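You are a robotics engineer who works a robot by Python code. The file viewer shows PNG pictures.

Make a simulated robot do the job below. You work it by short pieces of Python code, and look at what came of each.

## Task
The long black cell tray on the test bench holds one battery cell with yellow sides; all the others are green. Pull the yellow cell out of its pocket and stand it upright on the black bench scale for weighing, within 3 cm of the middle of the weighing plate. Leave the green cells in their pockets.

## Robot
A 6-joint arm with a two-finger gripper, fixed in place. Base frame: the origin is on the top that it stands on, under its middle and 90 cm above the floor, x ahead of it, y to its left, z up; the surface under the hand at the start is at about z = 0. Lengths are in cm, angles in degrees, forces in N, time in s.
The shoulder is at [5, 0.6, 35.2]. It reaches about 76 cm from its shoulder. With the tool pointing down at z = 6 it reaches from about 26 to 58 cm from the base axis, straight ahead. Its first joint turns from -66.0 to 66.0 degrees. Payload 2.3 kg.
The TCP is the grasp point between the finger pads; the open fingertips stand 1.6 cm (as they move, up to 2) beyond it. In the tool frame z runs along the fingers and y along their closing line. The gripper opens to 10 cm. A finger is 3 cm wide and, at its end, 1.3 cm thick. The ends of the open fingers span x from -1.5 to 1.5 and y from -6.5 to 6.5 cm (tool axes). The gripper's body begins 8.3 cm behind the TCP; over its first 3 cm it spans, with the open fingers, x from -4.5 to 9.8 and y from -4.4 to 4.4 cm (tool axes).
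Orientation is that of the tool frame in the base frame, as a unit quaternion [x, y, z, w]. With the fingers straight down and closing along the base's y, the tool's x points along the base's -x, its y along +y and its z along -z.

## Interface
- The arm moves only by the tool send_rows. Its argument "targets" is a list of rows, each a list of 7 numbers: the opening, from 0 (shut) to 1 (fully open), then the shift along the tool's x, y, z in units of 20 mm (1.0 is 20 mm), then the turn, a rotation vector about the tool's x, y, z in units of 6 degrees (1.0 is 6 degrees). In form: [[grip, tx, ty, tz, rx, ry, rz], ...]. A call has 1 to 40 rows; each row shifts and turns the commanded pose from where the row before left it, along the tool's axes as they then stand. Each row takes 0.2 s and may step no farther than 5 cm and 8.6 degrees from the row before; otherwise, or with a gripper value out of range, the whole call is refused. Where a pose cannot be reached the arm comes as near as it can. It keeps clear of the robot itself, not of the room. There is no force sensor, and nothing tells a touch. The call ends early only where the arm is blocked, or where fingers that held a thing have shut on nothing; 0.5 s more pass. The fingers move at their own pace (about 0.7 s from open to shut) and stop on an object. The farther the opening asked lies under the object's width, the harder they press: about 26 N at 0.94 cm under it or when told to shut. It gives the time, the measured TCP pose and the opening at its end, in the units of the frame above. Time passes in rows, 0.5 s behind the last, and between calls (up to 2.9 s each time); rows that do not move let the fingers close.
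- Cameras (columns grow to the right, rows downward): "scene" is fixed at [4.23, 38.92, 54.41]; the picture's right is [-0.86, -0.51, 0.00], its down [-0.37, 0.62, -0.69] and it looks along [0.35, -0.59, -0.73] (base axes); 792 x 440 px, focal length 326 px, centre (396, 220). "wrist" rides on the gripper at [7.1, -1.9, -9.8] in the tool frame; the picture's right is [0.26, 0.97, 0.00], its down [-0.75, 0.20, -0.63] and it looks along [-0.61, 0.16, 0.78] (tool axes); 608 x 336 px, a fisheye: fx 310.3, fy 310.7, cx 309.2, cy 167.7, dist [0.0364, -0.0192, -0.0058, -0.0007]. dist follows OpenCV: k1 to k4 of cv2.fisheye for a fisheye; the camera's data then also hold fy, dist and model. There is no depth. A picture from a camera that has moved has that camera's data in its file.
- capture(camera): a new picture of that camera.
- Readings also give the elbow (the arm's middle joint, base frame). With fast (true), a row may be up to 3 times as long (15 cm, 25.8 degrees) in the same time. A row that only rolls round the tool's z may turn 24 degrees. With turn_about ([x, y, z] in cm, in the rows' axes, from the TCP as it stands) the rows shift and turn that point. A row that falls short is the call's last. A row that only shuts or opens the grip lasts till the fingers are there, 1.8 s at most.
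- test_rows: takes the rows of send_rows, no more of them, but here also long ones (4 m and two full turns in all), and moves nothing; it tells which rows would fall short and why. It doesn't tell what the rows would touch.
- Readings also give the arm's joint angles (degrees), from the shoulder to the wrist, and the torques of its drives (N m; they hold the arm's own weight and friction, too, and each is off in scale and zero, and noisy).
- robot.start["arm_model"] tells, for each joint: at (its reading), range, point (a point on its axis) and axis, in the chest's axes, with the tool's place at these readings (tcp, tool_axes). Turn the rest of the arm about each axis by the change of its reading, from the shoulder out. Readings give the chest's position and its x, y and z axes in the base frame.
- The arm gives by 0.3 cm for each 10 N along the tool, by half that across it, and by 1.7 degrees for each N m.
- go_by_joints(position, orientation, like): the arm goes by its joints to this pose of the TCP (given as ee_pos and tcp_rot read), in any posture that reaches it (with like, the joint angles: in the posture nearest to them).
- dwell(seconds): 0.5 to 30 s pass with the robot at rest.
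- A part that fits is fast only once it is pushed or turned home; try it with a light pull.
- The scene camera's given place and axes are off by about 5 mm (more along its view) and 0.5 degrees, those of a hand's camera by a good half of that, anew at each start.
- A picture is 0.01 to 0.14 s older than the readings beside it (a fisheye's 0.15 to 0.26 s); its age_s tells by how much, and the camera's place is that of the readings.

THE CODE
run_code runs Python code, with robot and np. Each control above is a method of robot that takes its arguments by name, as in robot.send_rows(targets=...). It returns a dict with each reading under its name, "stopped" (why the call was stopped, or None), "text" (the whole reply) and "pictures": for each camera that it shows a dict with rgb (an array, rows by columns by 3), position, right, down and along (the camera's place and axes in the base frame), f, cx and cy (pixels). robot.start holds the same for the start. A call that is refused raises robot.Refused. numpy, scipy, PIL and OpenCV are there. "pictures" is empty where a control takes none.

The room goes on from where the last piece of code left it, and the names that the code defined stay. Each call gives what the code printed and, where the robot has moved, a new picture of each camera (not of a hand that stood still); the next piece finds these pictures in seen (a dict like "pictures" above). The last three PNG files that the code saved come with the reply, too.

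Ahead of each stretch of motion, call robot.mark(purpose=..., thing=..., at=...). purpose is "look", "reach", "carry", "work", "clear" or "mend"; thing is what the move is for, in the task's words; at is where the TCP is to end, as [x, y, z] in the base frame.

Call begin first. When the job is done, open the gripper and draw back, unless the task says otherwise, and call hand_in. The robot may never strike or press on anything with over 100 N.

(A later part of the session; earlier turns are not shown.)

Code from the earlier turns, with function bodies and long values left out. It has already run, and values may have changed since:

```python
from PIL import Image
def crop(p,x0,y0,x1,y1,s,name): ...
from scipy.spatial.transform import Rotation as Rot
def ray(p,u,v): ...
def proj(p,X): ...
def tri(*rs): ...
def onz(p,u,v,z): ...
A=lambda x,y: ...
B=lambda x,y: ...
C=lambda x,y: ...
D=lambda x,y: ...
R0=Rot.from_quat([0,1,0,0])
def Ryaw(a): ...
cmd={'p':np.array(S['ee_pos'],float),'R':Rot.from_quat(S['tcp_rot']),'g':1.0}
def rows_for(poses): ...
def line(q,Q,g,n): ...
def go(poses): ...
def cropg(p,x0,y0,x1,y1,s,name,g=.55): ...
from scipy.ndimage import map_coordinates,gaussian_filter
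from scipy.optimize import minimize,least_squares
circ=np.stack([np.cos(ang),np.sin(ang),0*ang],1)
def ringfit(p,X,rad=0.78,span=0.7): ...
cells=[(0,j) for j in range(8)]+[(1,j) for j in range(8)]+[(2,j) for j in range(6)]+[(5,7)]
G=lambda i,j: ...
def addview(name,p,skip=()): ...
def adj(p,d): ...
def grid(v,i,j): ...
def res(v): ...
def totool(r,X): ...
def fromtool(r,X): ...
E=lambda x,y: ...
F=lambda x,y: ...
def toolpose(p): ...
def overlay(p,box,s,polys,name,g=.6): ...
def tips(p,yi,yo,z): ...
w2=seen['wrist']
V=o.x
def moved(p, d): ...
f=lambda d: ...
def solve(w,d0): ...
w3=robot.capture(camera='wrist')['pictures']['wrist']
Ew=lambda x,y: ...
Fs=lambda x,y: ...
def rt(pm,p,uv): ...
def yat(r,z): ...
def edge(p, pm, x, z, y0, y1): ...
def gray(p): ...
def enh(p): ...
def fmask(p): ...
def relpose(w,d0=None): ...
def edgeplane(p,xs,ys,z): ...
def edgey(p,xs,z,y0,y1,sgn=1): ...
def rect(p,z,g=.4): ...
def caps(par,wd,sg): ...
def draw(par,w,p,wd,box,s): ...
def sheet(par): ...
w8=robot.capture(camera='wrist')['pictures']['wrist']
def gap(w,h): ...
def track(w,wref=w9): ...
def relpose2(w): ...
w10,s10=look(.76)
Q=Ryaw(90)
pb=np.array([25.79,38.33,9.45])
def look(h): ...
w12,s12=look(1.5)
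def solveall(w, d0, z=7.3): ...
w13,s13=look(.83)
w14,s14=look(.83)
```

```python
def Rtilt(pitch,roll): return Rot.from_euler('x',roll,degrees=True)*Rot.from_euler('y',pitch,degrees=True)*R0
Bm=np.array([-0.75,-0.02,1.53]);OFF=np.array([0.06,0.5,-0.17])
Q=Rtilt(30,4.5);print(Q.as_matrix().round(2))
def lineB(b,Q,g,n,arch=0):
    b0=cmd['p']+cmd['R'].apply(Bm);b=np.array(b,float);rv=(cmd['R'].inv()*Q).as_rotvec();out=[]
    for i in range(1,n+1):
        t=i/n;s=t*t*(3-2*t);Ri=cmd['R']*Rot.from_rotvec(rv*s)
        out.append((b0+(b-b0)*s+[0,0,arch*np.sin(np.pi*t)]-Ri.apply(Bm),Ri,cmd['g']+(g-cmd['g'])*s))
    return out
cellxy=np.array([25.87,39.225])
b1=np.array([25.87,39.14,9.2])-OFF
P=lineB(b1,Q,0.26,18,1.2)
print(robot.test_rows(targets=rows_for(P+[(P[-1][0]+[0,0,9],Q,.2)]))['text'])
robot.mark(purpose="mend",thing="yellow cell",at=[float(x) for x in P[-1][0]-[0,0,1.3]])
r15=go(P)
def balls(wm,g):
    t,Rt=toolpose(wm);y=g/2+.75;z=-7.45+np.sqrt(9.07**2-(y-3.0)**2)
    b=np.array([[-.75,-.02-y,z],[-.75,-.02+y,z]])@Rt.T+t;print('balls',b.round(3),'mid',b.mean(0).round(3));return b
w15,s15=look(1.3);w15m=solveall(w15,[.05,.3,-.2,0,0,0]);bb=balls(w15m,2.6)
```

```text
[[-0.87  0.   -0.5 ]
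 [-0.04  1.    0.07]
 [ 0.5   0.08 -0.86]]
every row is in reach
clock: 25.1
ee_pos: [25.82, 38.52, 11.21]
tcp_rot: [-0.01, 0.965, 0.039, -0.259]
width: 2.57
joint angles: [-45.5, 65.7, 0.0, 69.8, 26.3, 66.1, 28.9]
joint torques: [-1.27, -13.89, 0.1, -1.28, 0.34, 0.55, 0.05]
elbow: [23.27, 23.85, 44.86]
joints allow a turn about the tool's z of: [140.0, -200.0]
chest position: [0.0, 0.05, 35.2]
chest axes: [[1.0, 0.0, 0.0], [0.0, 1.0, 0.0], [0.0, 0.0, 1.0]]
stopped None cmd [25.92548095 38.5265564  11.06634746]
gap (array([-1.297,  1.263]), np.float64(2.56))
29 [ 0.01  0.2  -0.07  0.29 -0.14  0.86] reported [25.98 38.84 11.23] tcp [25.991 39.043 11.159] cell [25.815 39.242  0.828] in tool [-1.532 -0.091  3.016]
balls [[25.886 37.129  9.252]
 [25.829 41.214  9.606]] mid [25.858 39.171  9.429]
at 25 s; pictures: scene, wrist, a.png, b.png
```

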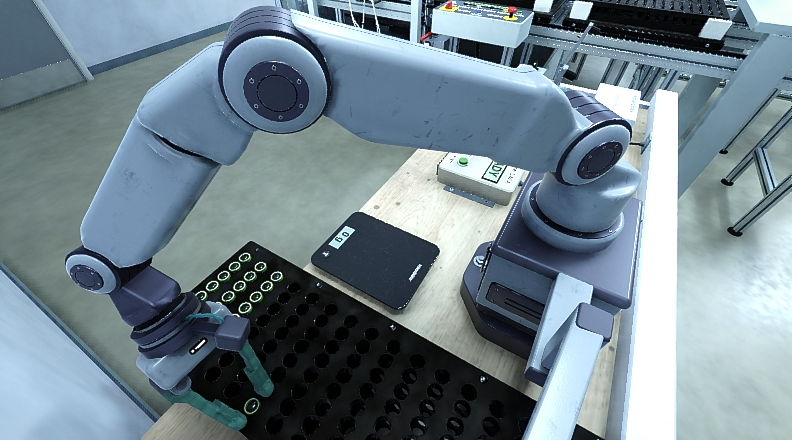

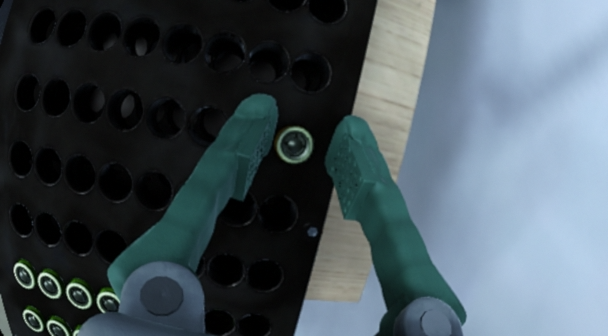

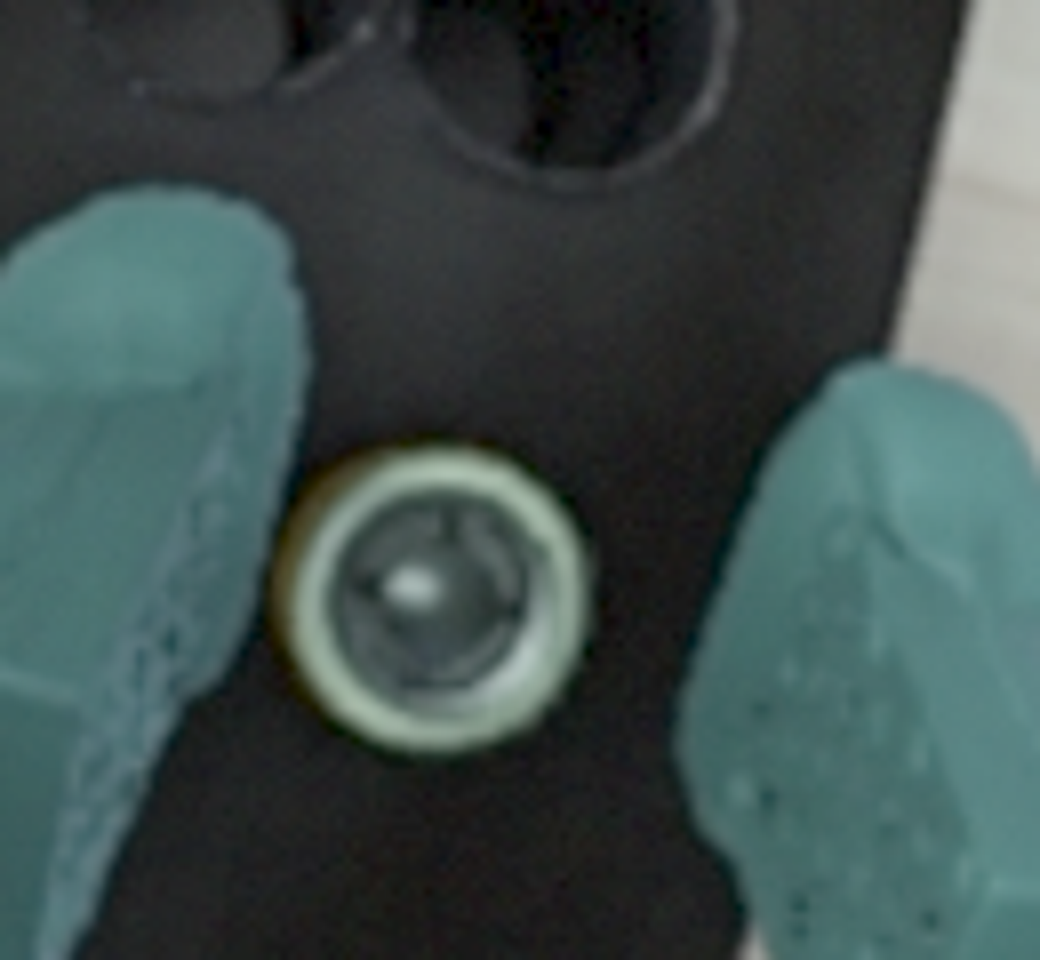

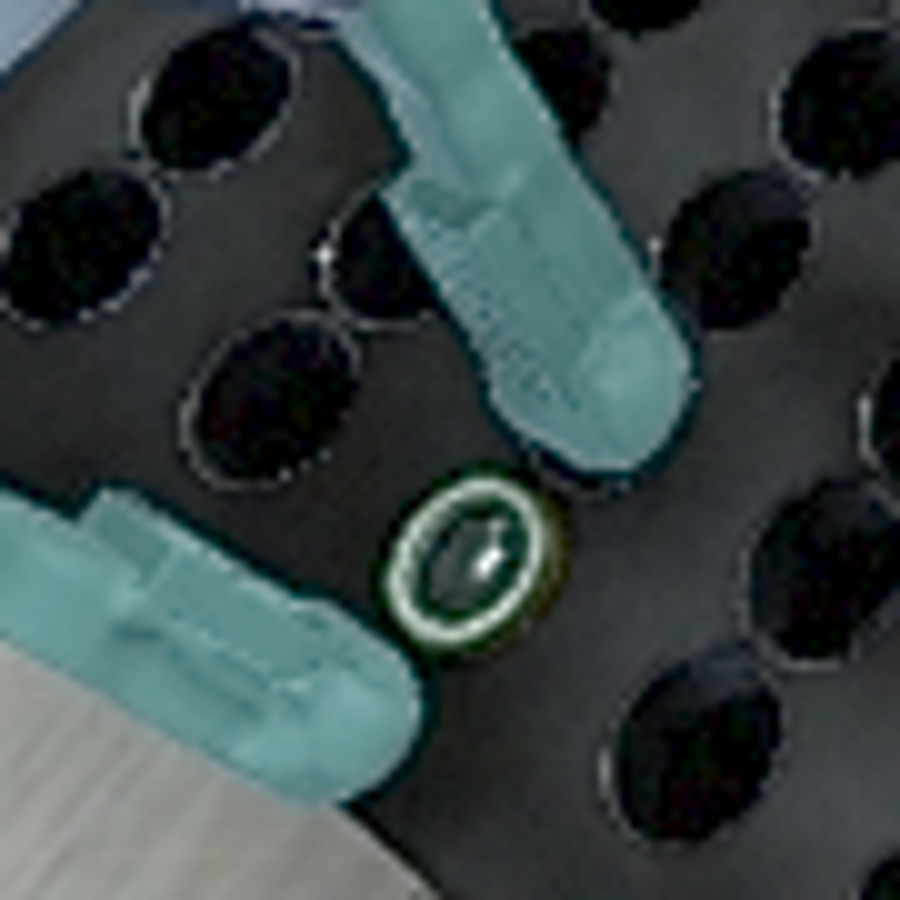

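```python
par=[.75,1.62,.78,0.03,-.02,0]
Image.fromarray(draw(par,w15m,adj(s15,V[6:12]),2.56,(215,362,285,436),14)).save('a.png')
Image.fromarray(draw(par,w15m,adj(w15m,V[12:]),2.56,(220,80,390,190),7)).save('b.png')
acc=np.mean([robot.capture(camera='scene')['pictures']['scene']['rgb'] for _ in range(4)],0)
Image.fromarray(acc[362:436,215:285].clip(0,170).__mul__(1.5).astype('uint8')).resize((980,1036),Image.LANCZOS).save('c.png')
```

```text
at 25 s; pictures: a.png, b.png, c.png
```

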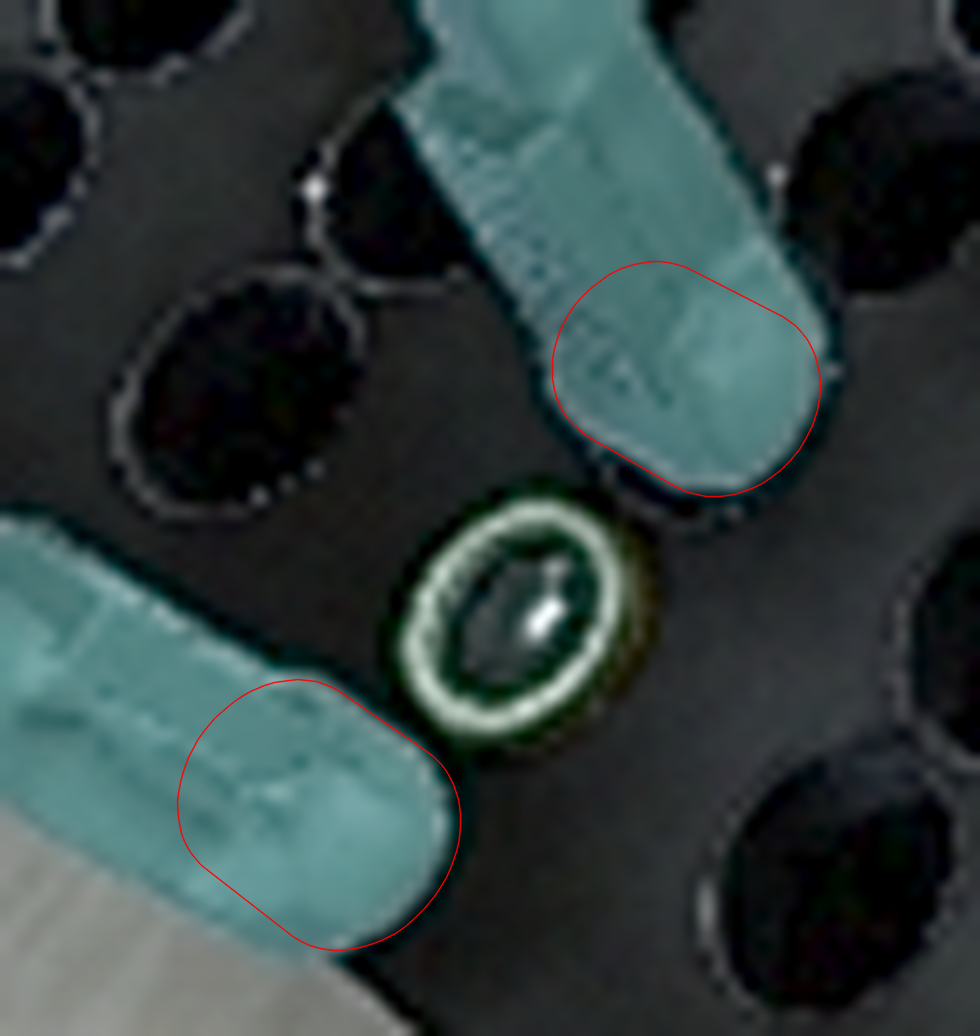

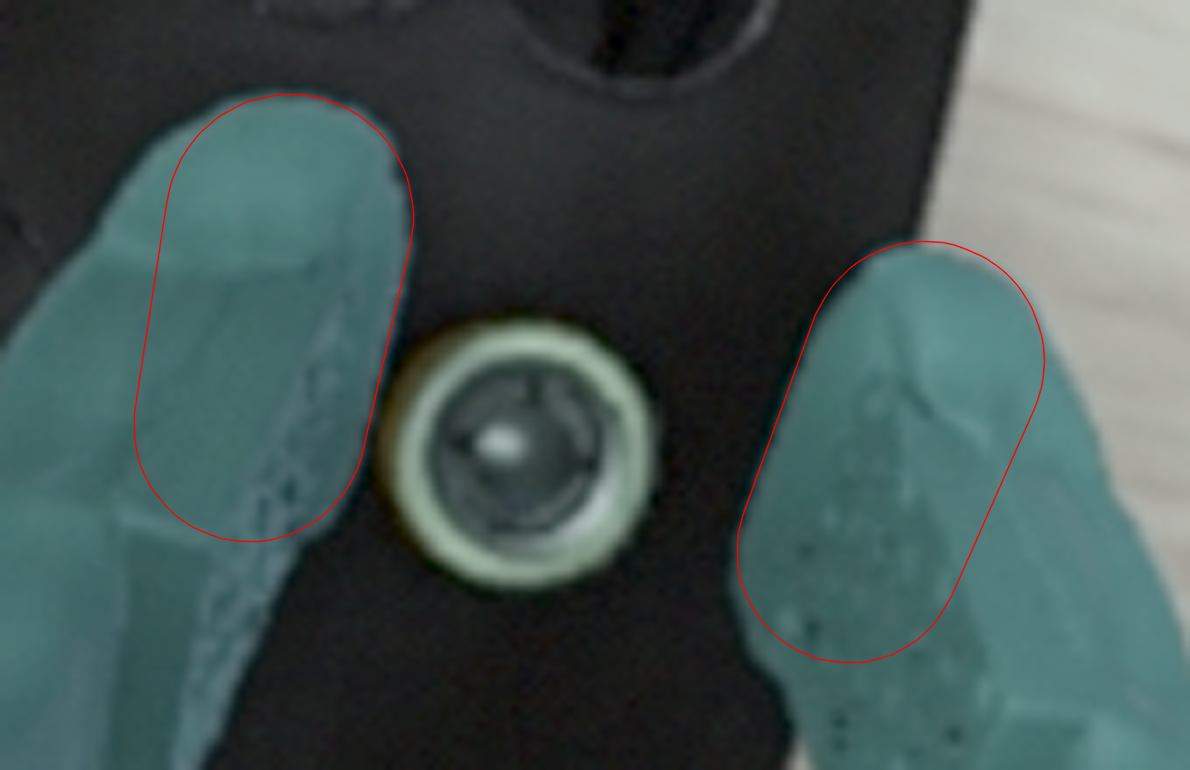

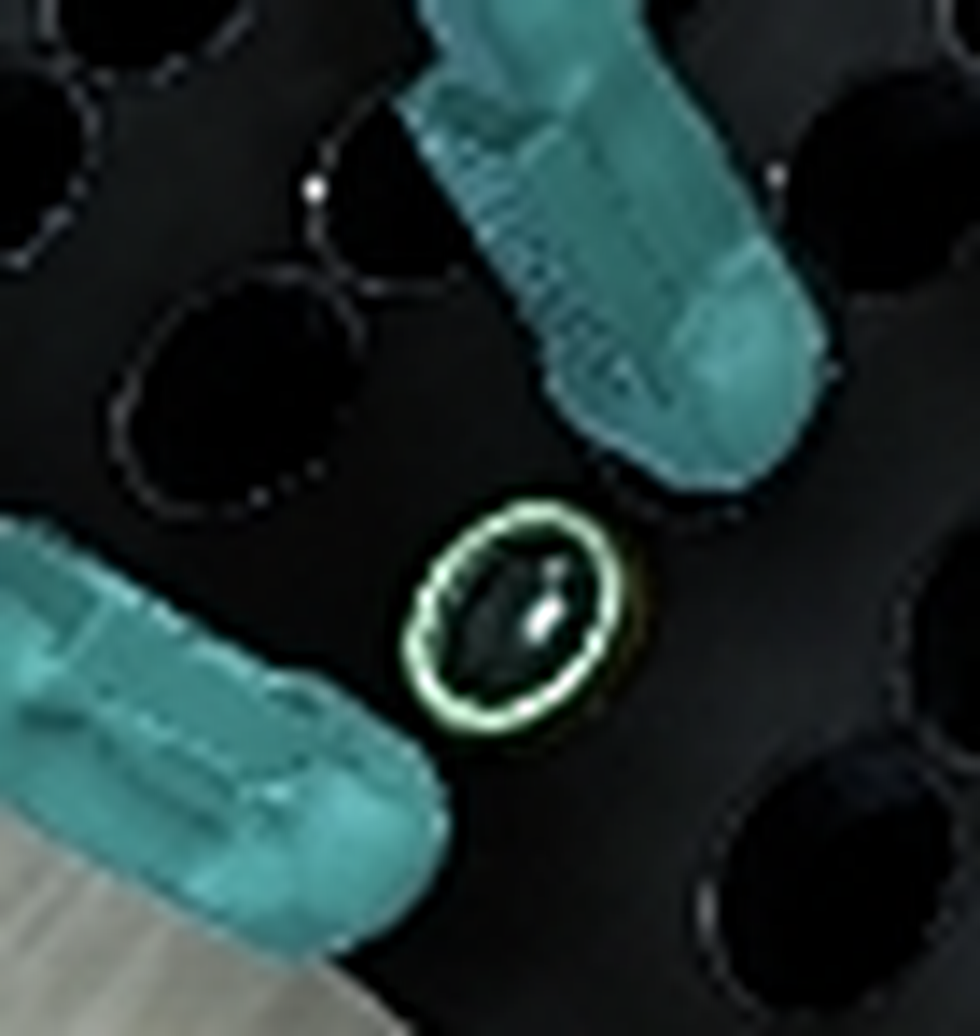

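```python
b2=b1+[-0.02,-0.03,-1.8]
P=lineB(b2,Q,0.23,5);P+=[P[-1]]
robot.mark(purpose="mend",thing="yellow cell",at=[float(x) for x in P[-1][0]])
r16=go(P)
w16,s16=look(1.15);w16m=solveall(w16,[.0,.2,-.1,.3,-.1,.8]);bb=balls(w16m,2.3)
```

```text
clock: 26.3
ee_pos: [26.11, 38.55, 9.94]
tcp_rot: [-0.013, 0.965, 0.041, -0.26]
width: 2.19
joint angles: [-45.3, 67.9, 0.0, 68.6, 26.7, 65.5, 27.8]
joint torques: [-0.72, -7.79, 0.18, -0.98, -0.13, -1.96, 0.14]
elbow: [23.73, 24.03, 43.96]
joints allow a turn about the tool's z of: [140.0, -200.0]
chest position: [0.0, 0.05, 35.2]
chest axes: [[1.0, 0.0, 0.0001], [0.0, 1.0, 0.0001], [-0.0001, -0.0001, 1.0]]
stopped None cmd [25.90548095 38.4965564   9.26634746]
gap (array([-1.124,  1.073]), np.float64(2.196))
21 [ 0.16  0.26 -0.11 -0.04 -0.14  0.32] reported [26.01 38.78  9.77] tcp [26.178 39.041  9.658] cell [25.856 39.227  0.816] in tool [-0.664  0.03   1.789]
balls [[26.065 37.272  7.781]
 [26.032 41.059  8.103]] mid [26.048 39.165  7.942]
at 26 s; pictures: scene, wrist, a.png, b.png
```

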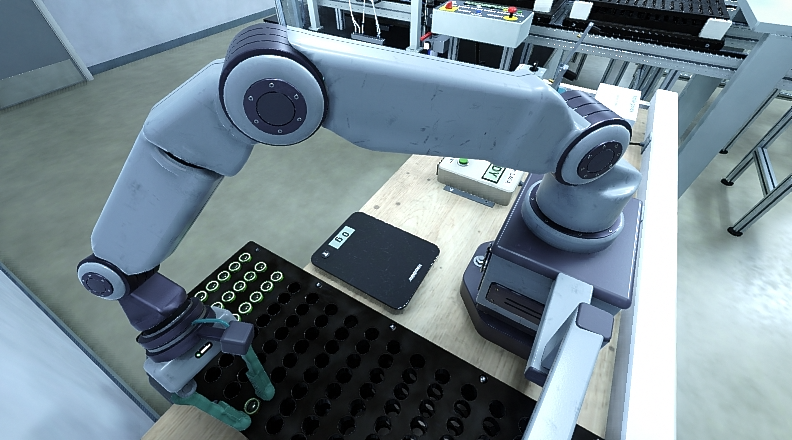

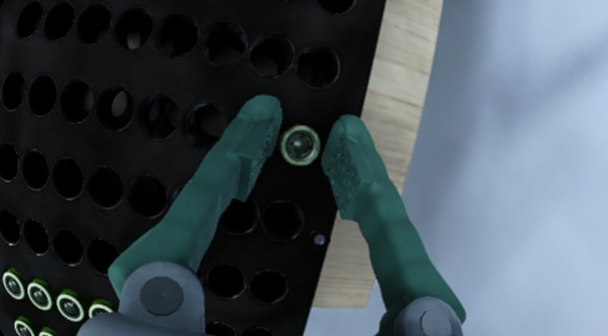

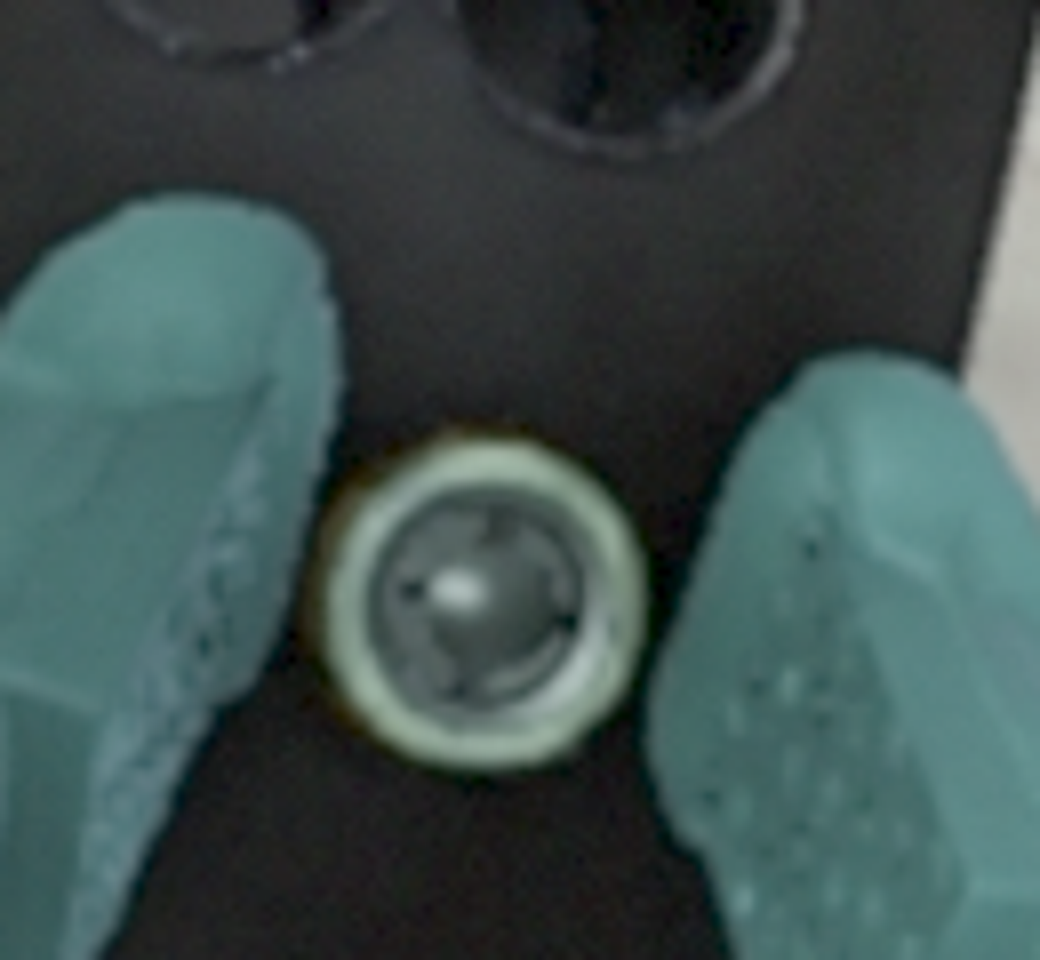

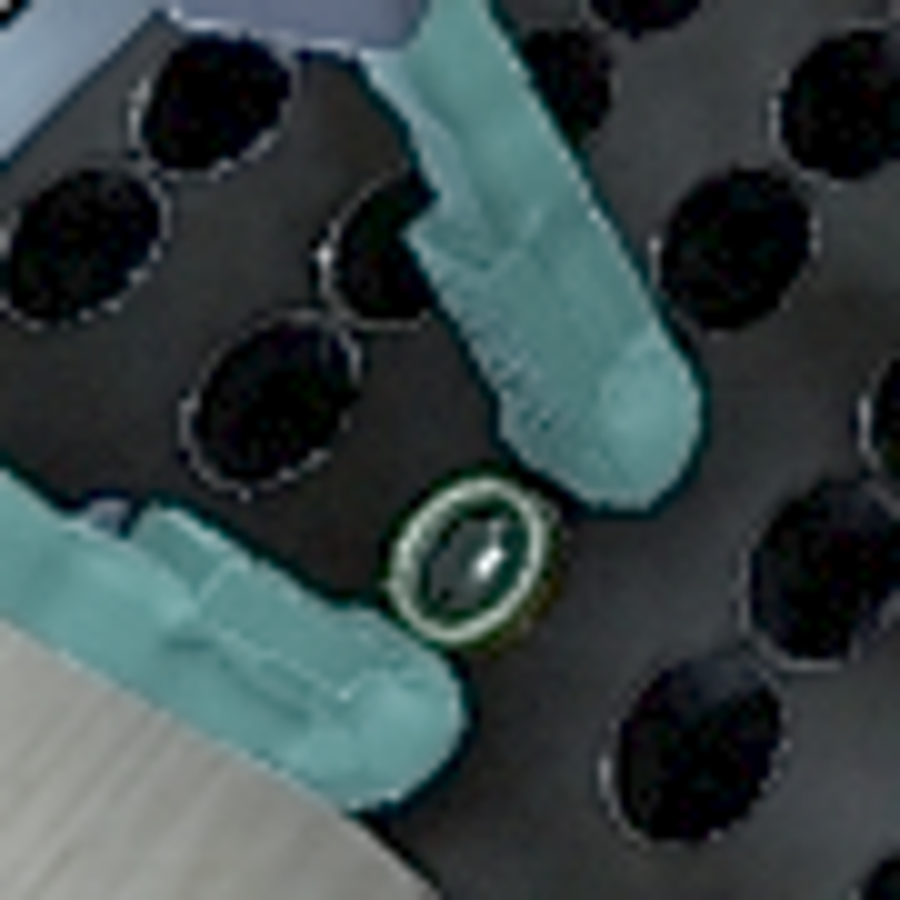

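```python
p=cmd['p'].copy()
robot.mark(purpose="mend",thing="yellow cell",at=[float(x) for x in p])
r17=go([(p,Q,0.15),(p,Q,0.15)])
w17,s17=look(.78);w17m=solveall(w17,[.1,.2,-.1,0,-.1,.4]);bb=balls(w17m,r17['width'])
```

```text
clock: 27.1
ee_pos: [25.97, 38.42, 9.92]
tcp_rot: [-0.012, 0.965, 0.04, -0.26]
width: 1.85
joint angles: [-45.3, 67.8, 0.0, 68.7, 26.4, 65.5, 28.0]
joint torques: [-2.34, -7.32, 0.14, -1.62, 0.1, -1.87, 0.09]
elbow: [23.73, 24.03, 43.96]
joints allow a turn about the tool's z of: [140.0, -200.0]
chest position: [0.0, 0.05, 35.2]
chest axes: [[1.0, 0.0, 0.0001], [0.0, 1.0, 0.0001], [-0.0001, -0.0001, 1.0]]
stopped None cmd [25.90548095 38.4965564   9.26634746]
gap (array([-0.954,  0.918]), np.float64(1.872))
22 [ 0.09  0.39 -0.13  0.26  0.05  0.42] reported [26.08 38.56  9.86] tcp [26.168 38.954  9.726] cell [25.844 39.138  0.804] in tool [-0.7    0.019  1.848]
balls [[26.066 37.411  7.893]
 [26.035 40.748  8.182]] mid [26.051 39.079  8.037]
at 27 s; pictures: scene, wrist, a.png, b.png
```

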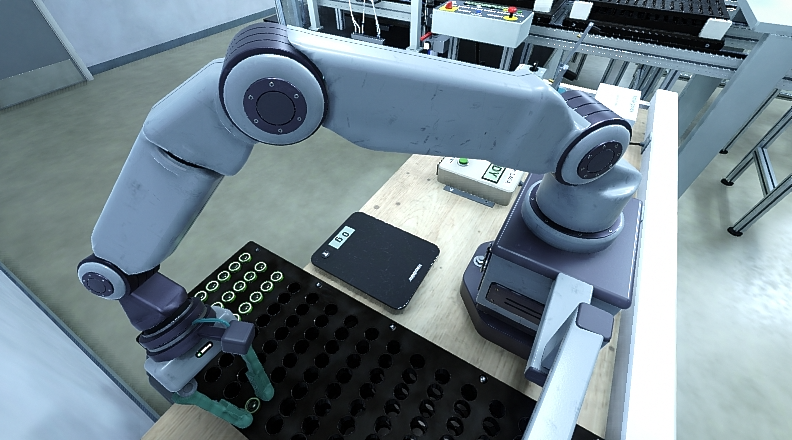

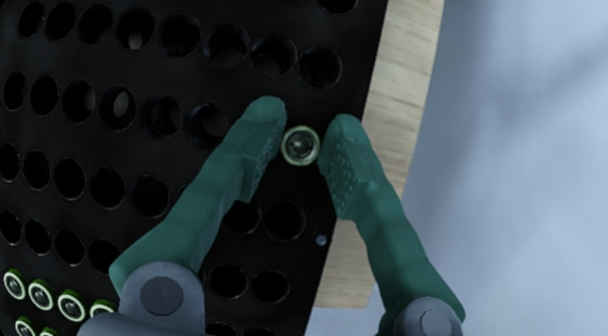

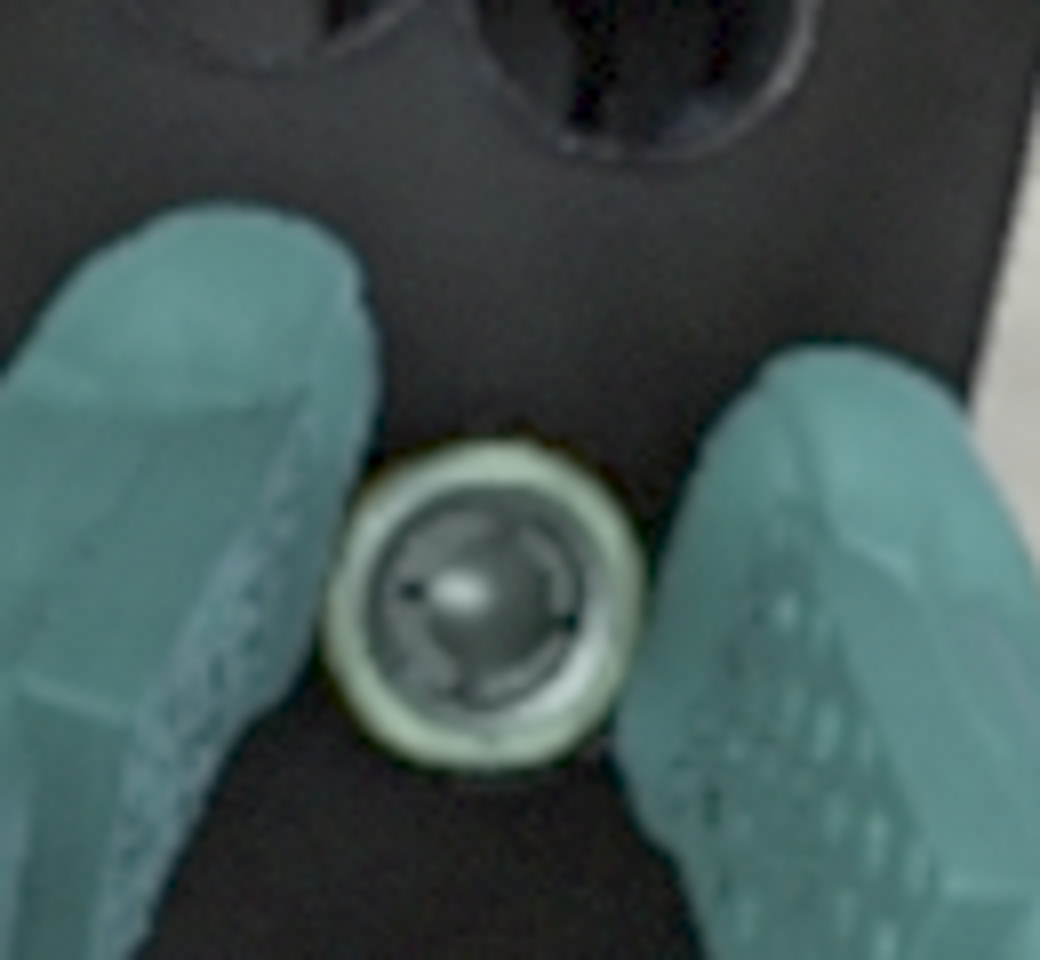

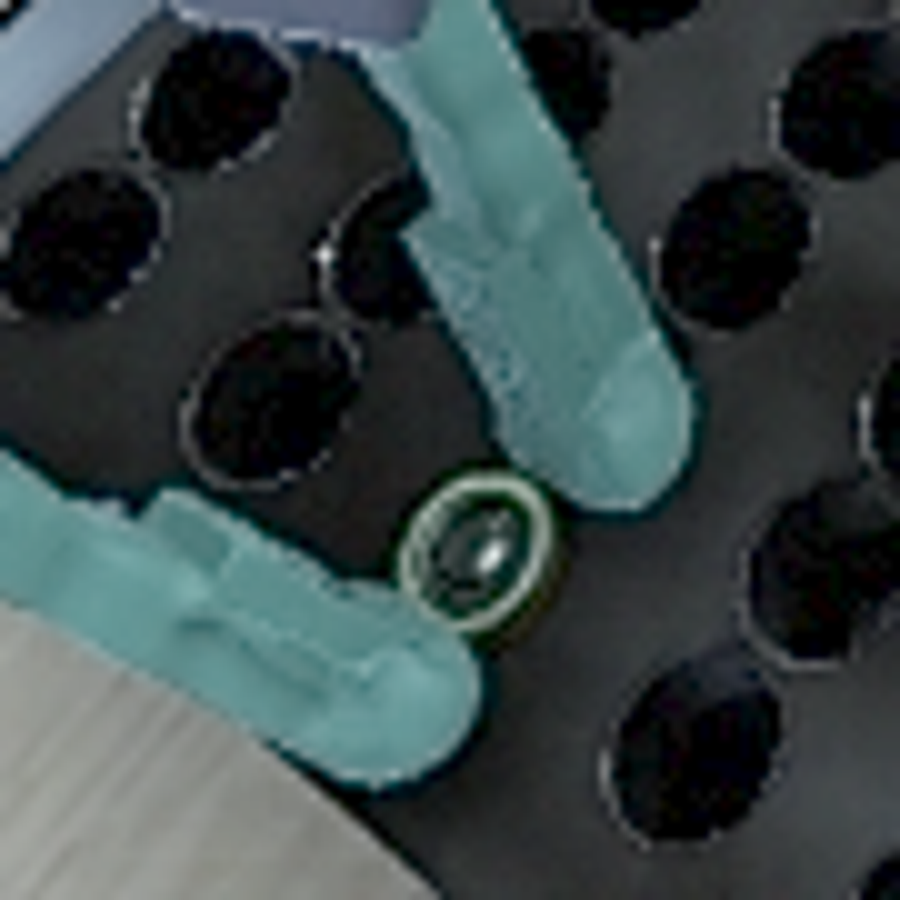

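```python
robot.mark(purpose="work",thing="yellow cell",at=[25.98,38.48,18.5])
r18=go(line(p+[0.08,-0.02,1.2],Q,0.15,5))
w18,s18=look(.85);w18m=solveall(w18,[.1,.2,-.1,0,-.1,.4]);bb=balls(w18m,r18['width'])
```

```text
clock: 28.2
ee_pos: [26.07, 38.63, 10.43]
tcp_rot: [-0.012, 0.965, 0.038, -0.258]
width: 1.48
joint angles: [-45.3, 66.9, 0.0, 69.1, 26.2, 65.8, 28.5]
joint torques: [-1.28, -13.49, 0.1, -1.24, 0.27, 0.76, 0.02]
elbow: [23.28, 23.76, 44.56]
joints allow a turn about the tool's z of: [140.0, -200.0]
chest position: [0.0, 0.05, 35.2]
chest axes: [[1.0, 0.0, 0.0], [0.0, 1.0, 0.0], [0.0, 0.0, 1.0]]
stopped in row 5: the held thing left the tool; the commanded pose is now the measured one
stopped stopped in row 5: the held thing left the tool; the commanded pose is now the measured one cmd [25.98548095 38.4765564  10.46634746]
gap (array([-0.715,  0.764]), np.float64(1.479))
25 [ 0.12  0.21 -0.39  0.1   0.02  0.36] reported [26.   38.82 10.43] tcp [26.123 39.037 10.042] cell [25.844 39.226  0.816] in tool [-0.892  0.007  2.099]
balls [[26.038 37.667  8.256]
 [26.011 40.637  8.499]] mid [26.024 39.152  8.377]
at 28 s; pictures: scene, wrist, a.png, b.png
```

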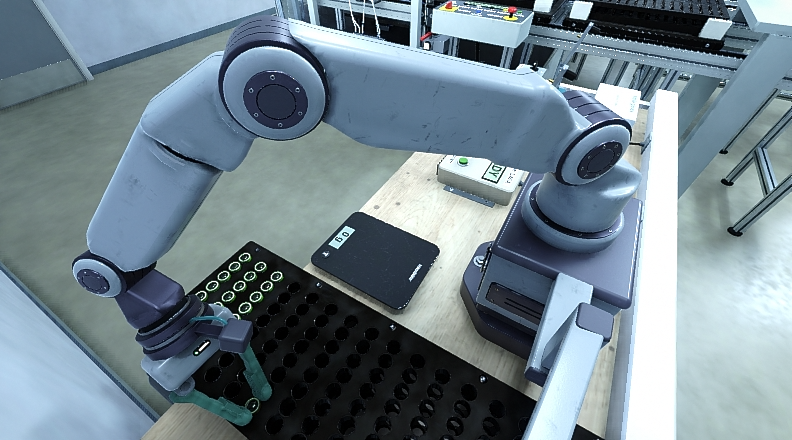

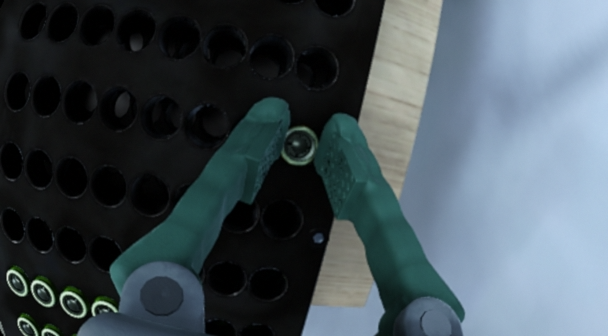

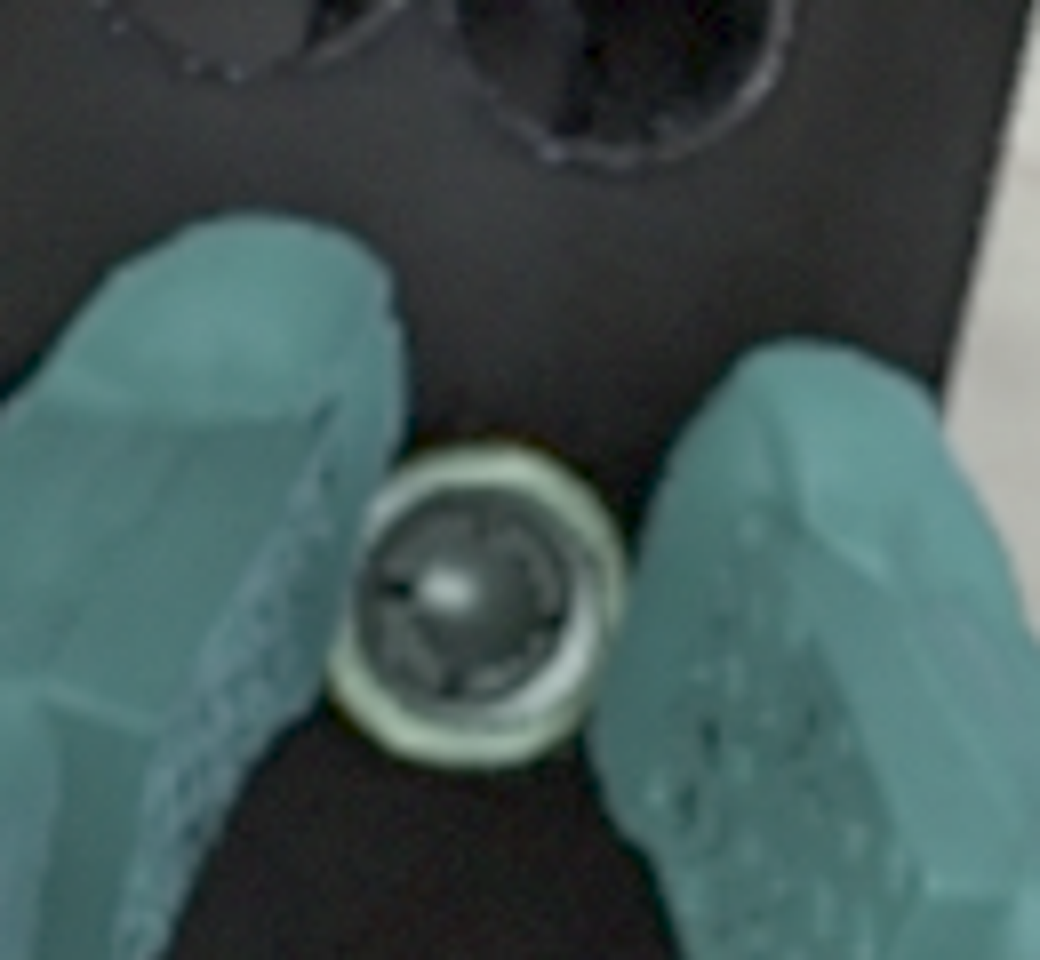

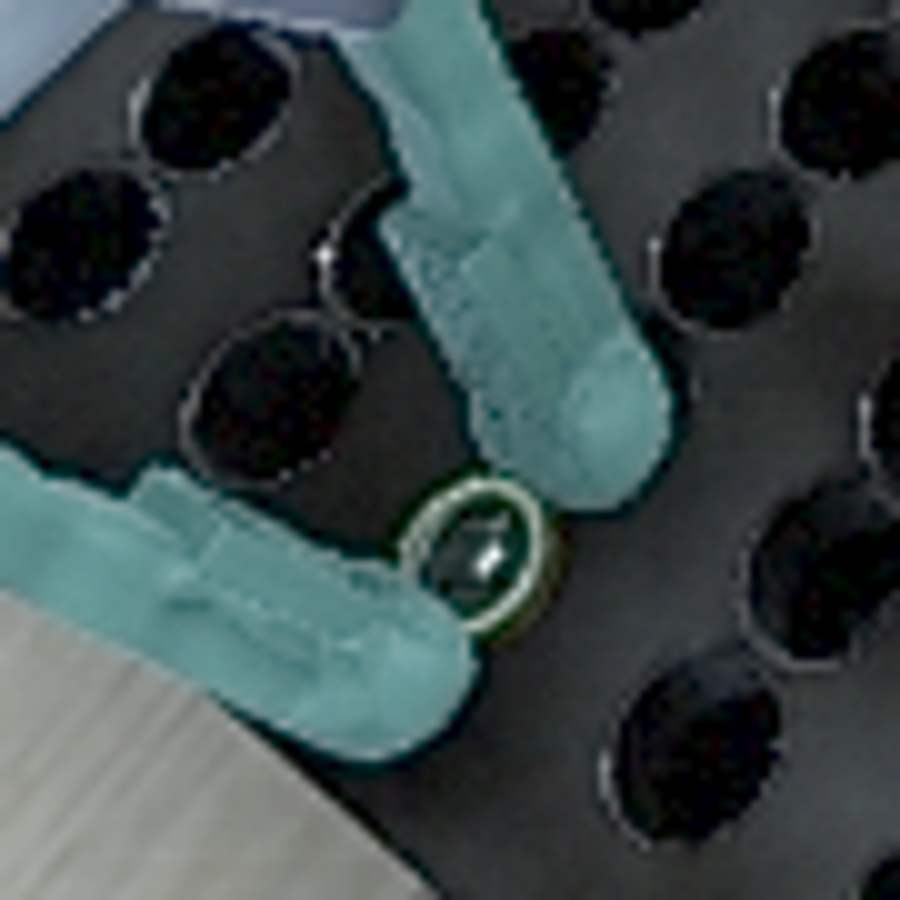

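```python
cmd['p']=np.array([25.98,38.56,10.43])
bnow=cmd['p']+cmd['R'].apply(Bm);print(bnow,b2)
Q=Rtilt(38,1.2)
b3=np.array([b2[0]-0.17,b2[1]+0.04,b2[2]+0.22])
P=lineB([b3[0],b3[1],bnow[2]],Q,0.25,4)
pe=b3-Q.apply(Bm);ps=P[-1][0]
P+=[(ps+(pe-ps)*s,Q,0.25) for s in(.5,1,1)]
robot.mark(purpose="mend",thing="yellow cell",at=[float(x) for x in pe])
r19=go(P)
w19,s19=look(1.25);w19m=solveall(w19,[.1,.2,-.1,0,-.1,.4]);bb=balls(w19m,r19['width'])
```

```text
[25.86451905 38.6734436   8.73365254] [25.79 38.61  7.57]
clock: 30.0
ee_pos: [26.03, 38.52, 10.03]
tcp_rot: [-0.008, 0.945, 0.009, -0.327]
width: 2.43
joint angles: [-44.2, 75.2, 0.0, 54.6, 26.7, 80.2, 31.6]
joint torques: [-1.85, -7.75, 0.14, -1.54, 0.08, -2.53, 0.16]
elbow: [24.63, 23.89, 40.27]
joints allow a turn about the tool's z of: [140.0, -200.0]
chest position: [0.0, 0.05, 35.2]
chest axes: [[1.0, 0.0, 0.0001], [0.0, 1.0, 0.0001], [-0.0001, -0.0001, 1.0]]
stopped None cmd [25.97095399 38.63507617  9.45745572]
gap (array([-1.264,  1.207]), np.float64(2.471))
25 [ 0.12  0.2  -0.25  0.02  0.06  0.21] reported [26.12 38.78 10.05] tcp [26.243 38.978  9.798] cell [25.86  39.158  0.78 ] in tool [-0.948  0.132  1.821]
balls [[25.888 37.034  8.057]
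 [25.845 40.962  8.159]] mid [25.867 38.998  8.108]
at 30 s; pictures: scene, wrist, a.png, b.png
```

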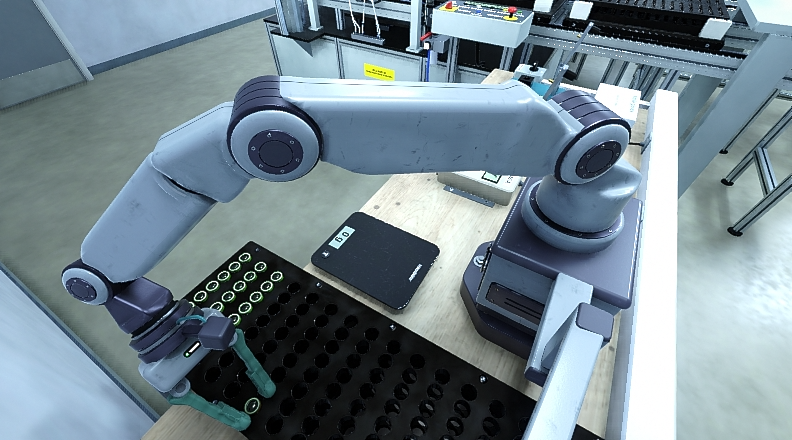

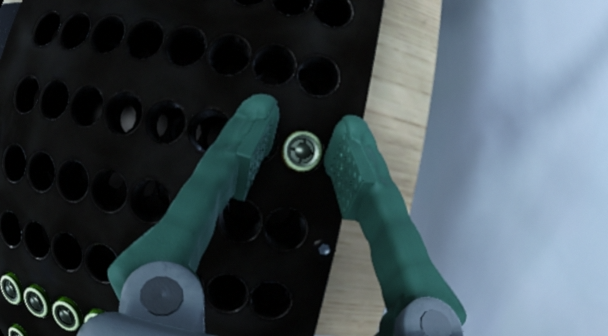

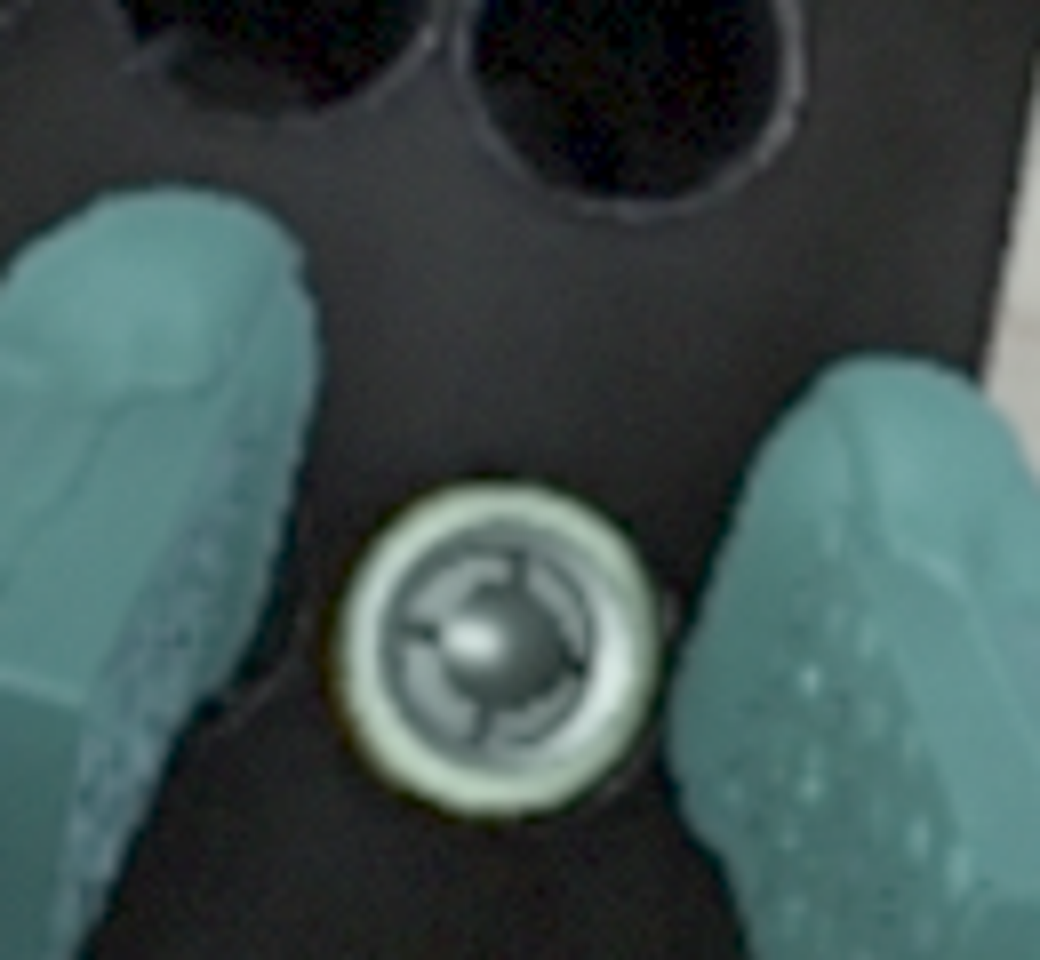

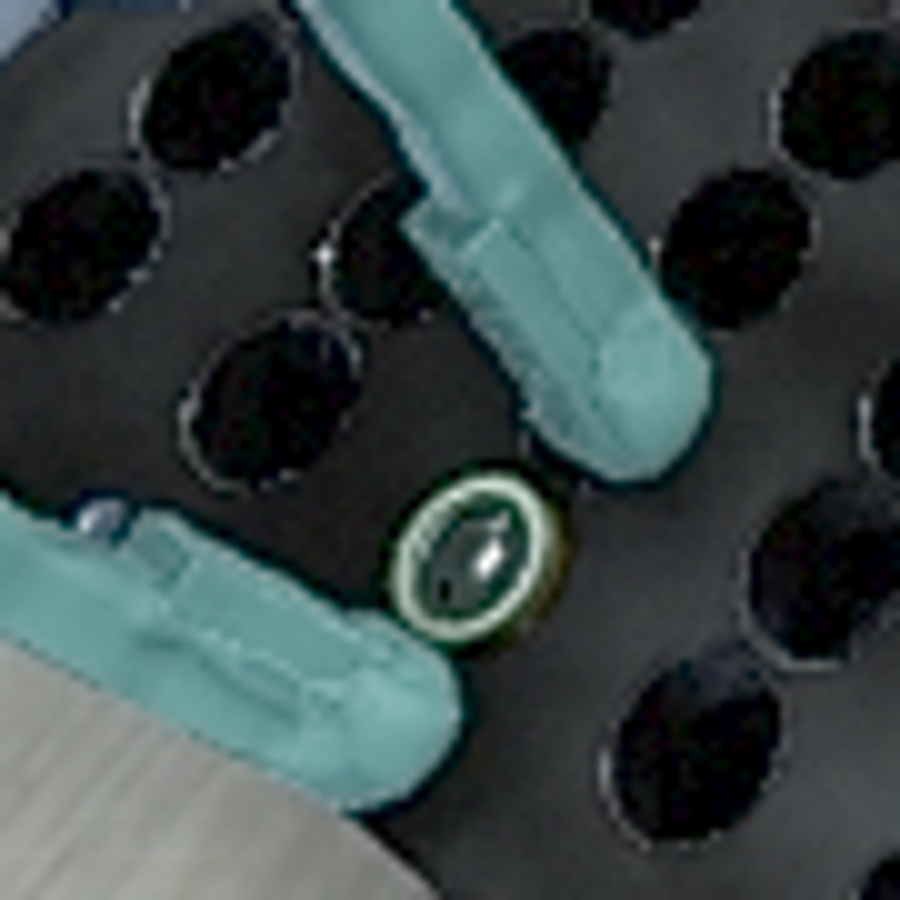

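```python
p=cmd['p']+[0.03,0.06,0.15]
robot.mark(purpose="mend",thing="yellow cell",at=[float(x) for x in p])
r20=go([(p,Q,0.25),(p,Q,0.16),(p,Q,0.16)])
w20,s20=look(.95);w20m=solveall(w20,[.1,.2,-.2,0,0,.3]);bb=balls(w20m,r20['width'])
```

```text
clock: 30.9
ee_pos: [25.93, 38.82, 9.95]
tcp_rot: [-0.007, 0.944, 0.009, -0.329]
width: 1.66
joint angles: [-44.4, 75.8, 0.0, 53.4, 26.7, 80.8, 32.1]
joint torques: [-0.39, -8.54, 0.14, -0.93, -0.58, -1.05, 0.13]
elbow: [24.37, 24.33, 40.12]
joints allow a turn about the tool's z of: [140.0, -200.0]
chest position: [0.0, 0.05, 35.2]
chest axes: [[1.0, 0.0, 0.0001], [0.0, 1.0, 0.0001], [-0.0001, -0.0001, 1.0]]
stopped None cmd [26.00095399 38.69507617  9.60745572]
gap (array([-0.758,  0.866]), np.float64(1.624))
24 [ 0.18  0.29 -0.14  0.17  0.11  0.35] reported [26.08 38.93  9.91] tcp [26.254 39.221  9.779] cell [25.854 39.184  0.774] in tool [-0.921 -0.084  1.811]
balls [[25.926 37.66   8.09 ]
 [25.888 40.819  8.171]] mid [25.907 39.239  8.131]
at 31 s; pictures: scene, wrist, a.png, b.png
```

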